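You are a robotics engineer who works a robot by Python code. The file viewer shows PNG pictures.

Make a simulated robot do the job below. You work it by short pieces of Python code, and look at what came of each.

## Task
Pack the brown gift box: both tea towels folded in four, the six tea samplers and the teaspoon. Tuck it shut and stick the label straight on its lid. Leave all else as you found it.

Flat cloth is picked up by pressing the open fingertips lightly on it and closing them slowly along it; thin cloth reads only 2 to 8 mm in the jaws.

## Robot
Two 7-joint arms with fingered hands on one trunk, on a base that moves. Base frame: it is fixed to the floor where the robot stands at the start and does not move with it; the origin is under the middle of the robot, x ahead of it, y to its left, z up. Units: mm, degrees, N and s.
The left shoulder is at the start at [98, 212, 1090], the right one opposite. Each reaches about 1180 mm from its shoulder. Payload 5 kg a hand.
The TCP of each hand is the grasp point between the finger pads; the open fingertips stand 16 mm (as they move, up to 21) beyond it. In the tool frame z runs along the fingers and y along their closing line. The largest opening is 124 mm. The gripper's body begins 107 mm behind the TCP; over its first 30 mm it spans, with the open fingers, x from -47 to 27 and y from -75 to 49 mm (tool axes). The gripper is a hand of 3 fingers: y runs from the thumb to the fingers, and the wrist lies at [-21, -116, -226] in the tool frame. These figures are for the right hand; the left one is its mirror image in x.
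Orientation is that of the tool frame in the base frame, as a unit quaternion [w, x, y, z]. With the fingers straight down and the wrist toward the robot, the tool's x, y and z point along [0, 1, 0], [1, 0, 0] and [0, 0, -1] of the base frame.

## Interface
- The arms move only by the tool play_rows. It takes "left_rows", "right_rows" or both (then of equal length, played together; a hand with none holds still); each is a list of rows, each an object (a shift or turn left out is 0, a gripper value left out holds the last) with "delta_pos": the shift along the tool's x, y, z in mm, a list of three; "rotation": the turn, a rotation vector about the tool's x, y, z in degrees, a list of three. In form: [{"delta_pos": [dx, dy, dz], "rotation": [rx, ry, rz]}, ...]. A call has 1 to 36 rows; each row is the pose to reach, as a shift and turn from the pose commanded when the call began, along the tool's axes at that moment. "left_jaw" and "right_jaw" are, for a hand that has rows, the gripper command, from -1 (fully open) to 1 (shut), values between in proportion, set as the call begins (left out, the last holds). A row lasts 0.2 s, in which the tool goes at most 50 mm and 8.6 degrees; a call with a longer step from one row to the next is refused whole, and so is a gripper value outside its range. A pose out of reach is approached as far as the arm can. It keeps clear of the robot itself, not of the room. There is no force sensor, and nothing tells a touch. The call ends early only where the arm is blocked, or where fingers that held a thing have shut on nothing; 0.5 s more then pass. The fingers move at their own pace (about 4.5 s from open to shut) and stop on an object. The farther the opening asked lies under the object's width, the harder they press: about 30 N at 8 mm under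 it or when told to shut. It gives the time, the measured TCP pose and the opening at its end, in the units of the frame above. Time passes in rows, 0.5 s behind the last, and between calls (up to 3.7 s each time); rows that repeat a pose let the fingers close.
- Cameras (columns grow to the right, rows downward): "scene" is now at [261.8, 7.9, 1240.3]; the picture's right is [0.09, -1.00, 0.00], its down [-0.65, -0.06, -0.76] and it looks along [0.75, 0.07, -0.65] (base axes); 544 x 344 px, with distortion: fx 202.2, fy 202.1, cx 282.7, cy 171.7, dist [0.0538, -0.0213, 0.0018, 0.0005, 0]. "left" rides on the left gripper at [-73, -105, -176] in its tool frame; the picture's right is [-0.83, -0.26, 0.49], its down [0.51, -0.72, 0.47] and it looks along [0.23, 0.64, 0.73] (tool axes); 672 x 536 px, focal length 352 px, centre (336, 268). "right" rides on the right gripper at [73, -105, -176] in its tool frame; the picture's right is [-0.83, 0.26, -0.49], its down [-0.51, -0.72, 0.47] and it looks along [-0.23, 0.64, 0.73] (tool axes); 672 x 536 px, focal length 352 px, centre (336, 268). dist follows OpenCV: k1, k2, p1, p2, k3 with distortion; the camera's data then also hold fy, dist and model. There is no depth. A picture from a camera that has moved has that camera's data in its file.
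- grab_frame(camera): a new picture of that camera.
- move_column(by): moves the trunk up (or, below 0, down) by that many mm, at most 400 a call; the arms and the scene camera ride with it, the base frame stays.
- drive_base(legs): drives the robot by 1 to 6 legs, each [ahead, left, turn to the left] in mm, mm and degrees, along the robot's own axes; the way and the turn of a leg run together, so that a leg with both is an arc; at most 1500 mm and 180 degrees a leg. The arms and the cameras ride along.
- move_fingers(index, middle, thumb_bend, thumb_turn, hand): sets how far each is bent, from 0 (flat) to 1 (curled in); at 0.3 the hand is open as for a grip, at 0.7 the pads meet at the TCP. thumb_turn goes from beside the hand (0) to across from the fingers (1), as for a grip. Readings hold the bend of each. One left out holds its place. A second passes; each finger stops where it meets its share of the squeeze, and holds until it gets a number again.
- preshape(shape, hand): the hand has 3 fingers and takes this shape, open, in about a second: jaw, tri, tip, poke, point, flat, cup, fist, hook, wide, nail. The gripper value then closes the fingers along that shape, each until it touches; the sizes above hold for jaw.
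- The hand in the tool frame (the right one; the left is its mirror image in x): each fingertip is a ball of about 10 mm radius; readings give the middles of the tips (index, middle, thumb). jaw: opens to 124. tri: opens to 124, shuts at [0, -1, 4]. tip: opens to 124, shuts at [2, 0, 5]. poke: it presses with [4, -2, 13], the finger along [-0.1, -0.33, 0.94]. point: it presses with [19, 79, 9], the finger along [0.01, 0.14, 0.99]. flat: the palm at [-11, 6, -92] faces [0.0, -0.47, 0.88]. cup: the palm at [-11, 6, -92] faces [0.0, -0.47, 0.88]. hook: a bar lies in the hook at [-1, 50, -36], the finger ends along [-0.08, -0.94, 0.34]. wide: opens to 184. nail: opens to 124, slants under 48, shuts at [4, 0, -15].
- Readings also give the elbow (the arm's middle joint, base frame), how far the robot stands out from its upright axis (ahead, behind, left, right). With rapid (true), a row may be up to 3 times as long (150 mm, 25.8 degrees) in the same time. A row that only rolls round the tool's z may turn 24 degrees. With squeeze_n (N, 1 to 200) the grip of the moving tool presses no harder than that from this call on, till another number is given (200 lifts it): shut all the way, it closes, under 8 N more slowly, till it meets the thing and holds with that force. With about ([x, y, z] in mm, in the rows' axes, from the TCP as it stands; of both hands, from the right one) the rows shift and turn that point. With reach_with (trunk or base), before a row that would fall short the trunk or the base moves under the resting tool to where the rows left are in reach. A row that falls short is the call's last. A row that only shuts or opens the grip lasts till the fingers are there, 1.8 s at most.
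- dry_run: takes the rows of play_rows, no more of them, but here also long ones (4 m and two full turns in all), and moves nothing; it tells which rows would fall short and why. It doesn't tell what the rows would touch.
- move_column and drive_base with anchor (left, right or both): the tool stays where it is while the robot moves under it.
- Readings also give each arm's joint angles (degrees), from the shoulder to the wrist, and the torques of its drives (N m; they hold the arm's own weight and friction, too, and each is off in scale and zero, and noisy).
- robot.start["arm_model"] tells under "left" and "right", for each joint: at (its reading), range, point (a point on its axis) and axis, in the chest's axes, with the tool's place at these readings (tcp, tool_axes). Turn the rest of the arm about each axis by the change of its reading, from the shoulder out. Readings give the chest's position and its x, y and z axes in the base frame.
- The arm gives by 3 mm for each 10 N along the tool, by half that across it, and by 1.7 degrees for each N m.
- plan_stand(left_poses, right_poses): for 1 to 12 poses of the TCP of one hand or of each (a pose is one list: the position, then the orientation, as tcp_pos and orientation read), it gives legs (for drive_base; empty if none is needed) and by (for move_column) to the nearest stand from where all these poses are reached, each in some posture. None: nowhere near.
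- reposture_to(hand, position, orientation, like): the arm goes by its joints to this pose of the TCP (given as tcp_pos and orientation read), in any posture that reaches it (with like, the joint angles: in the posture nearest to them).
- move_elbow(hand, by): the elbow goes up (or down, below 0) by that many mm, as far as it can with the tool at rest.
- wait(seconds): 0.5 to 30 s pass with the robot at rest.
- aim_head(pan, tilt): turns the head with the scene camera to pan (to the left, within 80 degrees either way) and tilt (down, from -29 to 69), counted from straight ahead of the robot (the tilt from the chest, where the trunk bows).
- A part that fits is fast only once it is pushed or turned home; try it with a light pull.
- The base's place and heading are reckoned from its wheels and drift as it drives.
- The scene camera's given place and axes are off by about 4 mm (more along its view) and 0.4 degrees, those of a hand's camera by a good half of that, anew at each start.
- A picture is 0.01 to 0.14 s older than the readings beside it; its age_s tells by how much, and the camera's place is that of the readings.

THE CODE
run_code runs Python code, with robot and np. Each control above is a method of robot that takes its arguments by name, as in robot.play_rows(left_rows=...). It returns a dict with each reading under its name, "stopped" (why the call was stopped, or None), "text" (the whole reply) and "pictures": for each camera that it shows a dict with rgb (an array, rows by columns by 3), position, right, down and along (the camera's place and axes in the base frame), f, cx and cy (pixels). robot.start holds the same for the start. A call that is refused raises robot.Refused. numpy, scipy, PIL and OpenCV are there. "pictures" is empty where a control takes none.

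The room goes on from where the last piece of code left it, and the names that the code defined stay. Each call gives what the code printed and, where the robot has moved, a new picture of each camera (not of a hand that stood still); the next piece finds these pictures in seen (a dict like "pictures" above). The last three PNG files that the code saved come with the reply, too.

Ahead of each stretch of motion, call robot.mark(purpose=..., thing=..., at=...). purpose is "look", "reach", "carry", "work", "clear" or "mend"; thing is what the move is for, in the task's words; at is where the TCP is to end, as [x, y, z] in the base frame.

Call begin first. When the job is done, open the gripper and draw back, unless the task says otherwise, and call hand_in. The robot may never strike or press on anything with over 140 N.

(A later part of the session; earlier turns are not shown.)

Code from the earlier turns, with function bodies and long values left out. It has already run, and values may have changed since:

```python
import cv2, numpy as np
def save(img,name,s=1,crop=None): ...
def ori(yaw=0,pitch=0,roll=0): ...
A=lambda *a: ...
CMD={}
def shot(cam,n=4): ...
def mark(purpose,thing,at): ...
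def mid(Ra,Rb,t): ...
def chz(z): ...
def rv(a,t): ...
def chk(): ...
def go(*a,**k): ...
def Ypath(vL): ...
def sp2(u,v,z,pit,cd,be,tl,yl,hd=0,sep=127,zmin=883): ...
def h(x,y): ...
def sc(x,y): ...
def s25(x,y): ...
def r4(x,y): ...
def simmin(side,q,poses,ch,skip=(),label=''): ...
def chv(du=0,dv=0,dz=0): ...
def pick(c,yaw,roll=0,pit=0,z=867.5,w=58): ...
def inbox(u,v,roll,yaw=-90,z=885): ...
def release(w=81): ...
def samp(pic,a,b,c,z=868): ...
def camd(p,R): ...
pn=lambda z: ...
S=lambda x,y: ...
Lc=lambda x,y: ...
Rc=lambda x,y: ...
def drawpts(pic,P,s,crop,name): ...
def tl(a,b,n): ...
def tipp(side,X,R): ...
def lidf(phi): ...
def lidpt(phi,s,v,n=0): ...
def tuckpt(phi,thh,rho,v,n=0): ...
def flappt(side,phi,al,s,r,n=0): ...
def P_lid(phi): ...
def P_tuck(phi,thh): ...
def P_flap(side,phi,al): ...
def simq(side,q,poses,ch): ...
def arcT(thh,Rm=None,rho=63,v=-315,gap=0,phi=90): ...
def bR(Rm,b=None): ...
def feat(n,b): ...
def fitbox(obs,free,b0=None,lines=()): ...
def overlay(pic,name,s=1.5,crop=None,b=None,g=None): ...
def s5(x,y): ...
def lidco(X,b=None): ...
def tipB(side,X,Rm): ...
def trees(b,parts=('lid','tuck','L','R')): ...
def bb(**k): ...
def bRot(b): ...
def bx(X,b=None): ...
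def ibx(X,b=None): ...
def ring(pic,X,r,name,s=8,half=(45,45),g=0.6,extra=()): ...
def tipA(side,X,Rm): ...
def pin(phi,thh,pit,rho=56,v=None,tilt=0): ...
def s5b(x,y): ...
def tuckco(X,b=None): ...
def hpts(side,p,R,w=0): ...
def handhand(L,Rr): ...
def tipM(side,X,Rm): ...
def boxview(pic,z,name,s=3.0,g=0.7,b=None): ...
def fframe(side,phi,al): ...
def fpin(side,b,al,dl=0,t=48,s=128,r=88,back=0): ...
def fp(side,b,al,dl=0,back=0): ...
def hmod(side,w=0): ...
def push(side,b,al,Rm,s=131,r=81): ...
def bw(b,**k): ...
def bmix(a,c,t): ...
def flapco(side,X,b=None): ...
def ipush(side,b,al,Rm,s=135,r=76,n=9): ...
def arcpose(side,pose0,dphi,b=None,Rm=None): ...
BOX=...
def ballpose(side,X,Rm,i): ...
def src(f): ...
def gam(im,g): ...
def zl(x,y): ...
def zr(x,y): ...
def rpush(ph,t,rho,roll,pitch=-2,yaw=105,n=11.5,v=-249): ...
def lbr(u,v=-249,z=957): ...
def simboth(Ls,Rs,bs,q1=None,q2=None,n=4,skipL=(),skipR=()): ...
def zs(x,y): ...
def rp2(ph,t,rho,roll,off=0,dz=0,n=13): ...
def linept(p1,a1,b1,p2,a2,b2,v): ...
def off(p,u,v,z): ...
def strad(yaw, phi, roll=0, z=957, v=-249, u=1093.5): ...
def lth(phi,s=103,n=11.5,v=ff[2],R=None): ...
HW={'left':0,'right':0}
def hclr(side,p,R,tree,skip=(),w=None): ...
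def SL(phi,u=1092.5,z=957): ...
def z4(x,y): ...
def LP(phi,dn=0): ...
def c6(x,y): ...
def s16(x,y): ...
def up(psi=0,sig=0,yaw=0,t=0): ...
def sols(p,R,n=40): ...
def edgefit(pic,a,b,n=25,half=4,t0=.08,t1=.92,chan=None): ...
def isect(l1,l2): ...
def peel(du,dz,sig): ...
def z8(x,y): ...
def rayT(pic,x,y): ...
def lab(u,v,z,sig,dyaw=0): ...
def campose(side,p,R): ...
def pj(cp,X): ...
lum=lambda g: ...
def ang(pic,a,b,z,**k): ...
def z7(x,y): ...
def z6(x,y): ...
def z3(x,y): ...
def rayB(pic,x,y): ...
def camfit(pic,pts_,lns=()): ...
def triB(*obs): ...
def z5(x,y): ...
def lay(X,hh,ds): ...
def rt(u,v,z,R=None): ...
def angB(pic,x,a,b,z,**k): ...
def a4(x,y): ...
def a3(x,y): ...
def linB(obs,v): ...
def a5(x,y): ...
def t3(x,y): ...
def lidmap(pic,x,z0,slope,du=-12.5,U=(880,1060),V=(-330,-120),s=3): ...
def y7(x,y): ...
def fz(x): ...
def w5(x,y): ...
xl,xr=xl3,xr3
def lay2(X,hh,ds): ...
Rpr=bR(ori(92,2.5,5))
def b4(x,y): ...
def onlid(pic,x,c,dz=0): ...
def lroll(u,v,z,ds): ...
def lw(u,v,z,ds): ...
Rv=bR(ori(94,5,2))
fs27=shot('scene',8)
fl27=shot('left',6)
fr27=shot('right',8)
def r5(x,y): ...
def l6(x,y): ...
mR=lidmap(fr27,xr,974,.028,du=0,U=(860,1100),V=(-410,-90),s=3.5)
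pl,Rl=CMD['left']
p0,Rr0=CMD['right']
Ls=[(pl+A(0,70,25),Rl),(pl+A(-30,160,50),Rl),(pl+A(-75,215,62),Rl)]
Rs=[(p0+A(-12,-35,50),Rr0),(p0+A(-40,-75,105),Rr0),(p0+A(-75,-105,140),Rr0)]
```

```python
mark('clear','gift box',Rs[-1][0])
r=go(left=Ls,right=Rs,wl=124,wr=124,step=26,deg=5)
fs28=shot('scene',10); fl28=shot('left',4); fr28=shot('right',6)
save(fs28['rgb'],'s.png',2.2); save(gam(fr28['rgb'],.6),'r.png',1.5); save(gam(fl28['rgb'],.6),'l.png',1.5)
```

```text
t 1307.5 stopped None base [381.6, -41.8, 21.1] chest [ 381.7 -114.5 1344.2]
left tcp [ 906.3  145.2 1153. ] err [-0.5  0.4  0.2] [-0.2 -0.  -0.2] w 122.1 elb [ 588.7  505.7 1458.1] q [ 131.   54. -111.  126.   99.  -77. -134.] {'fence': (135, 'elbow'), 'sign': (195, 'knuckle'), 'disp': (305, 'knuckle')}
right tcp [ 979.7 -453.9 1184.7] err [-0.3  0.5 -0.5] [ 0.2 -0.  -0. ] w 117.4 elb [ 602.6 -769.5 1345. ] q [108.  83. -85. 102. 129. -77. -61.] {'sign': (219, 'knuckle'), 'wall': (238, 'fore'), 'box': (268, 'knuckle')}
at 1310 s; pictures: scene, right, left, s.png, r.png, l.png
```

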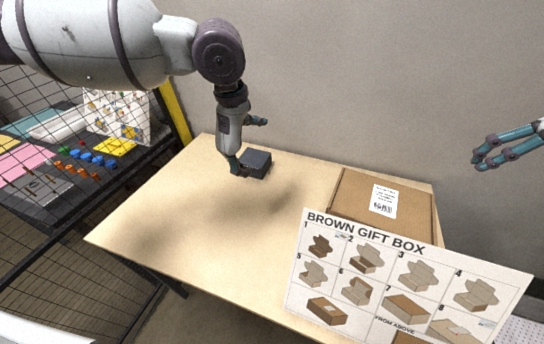

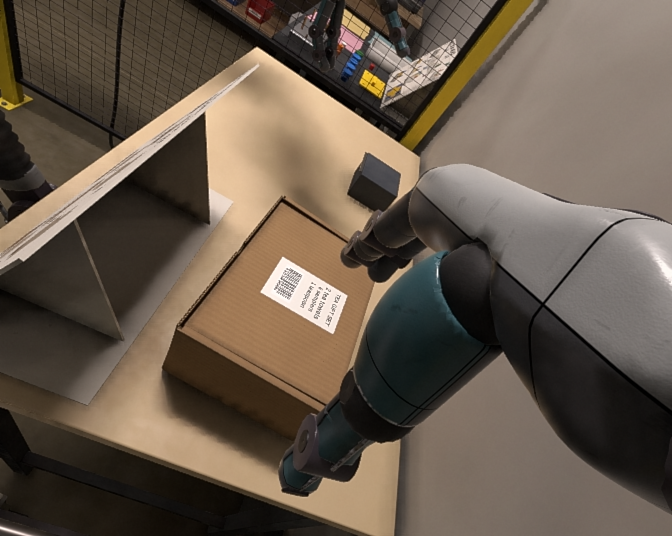

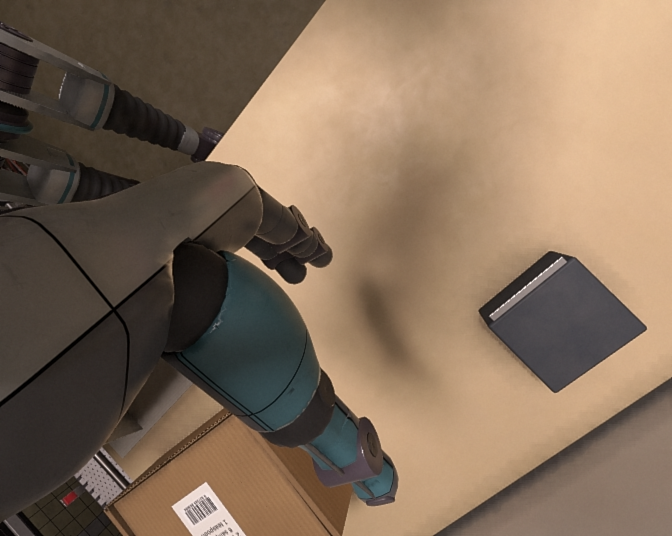

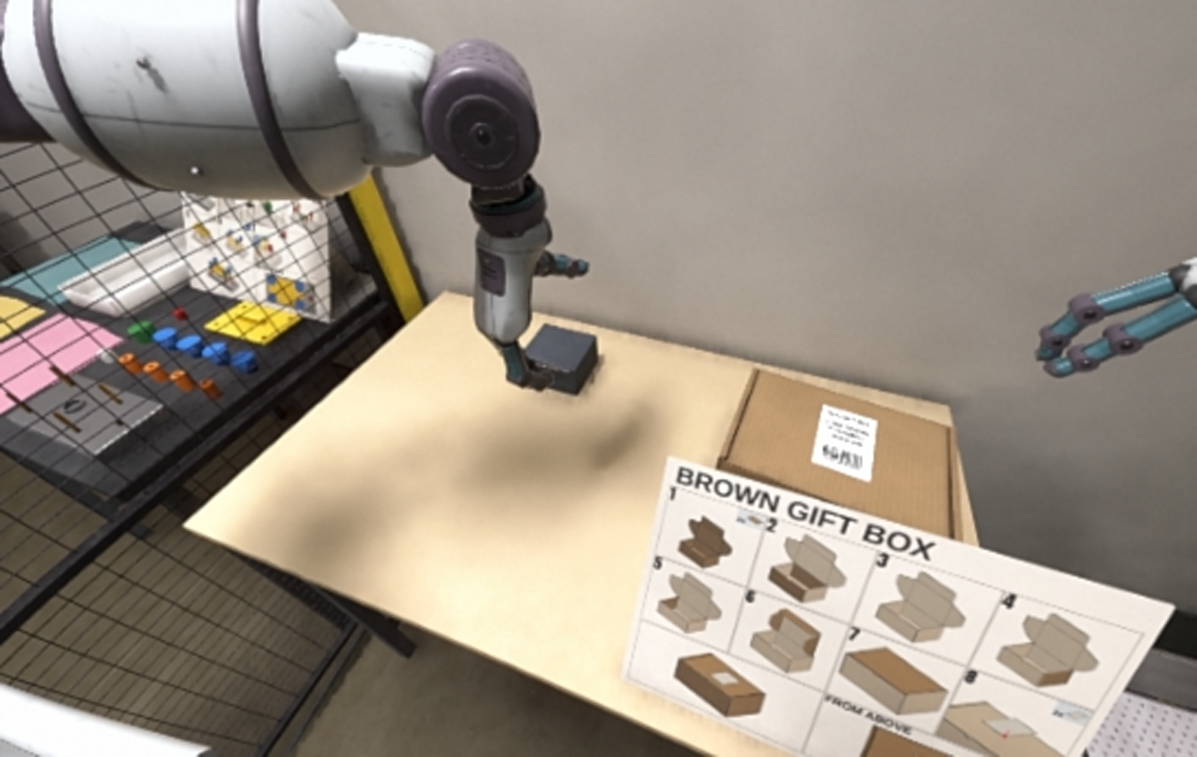

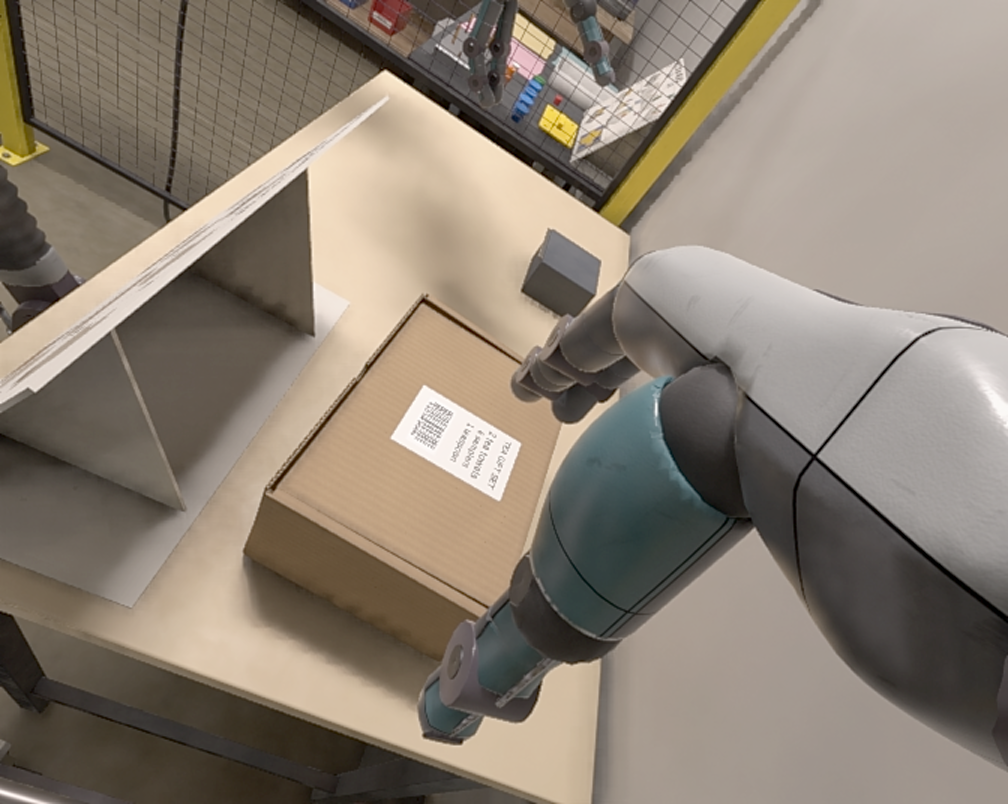

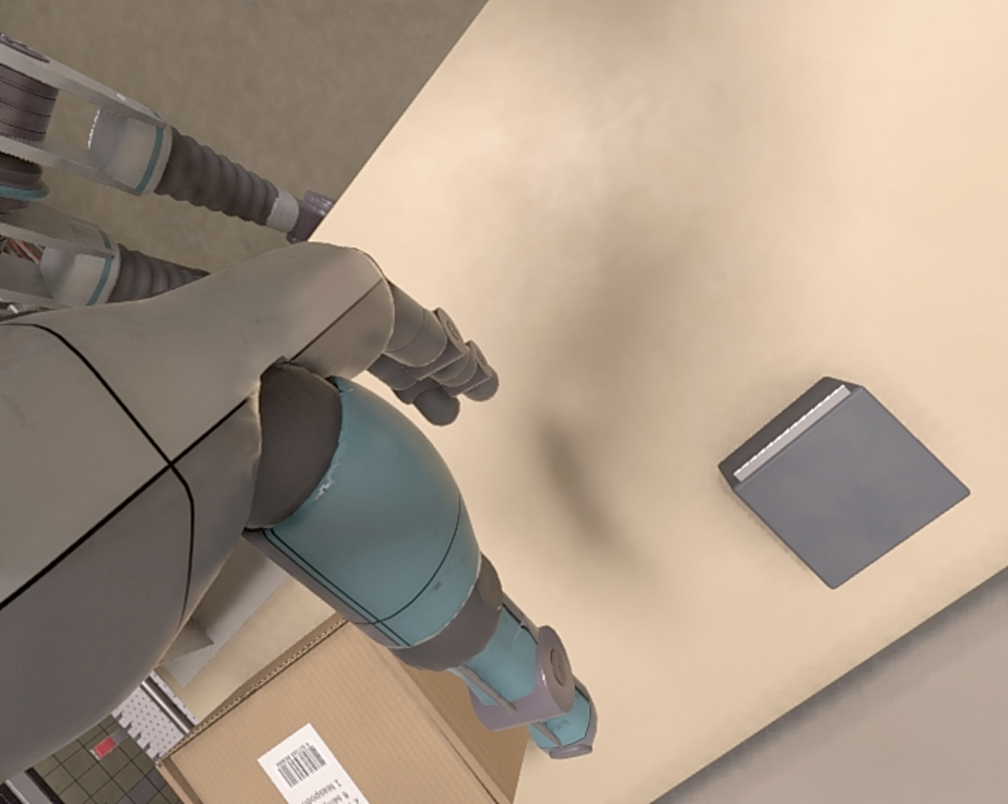

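Request:
hand_in()

```text
Handed in.
```

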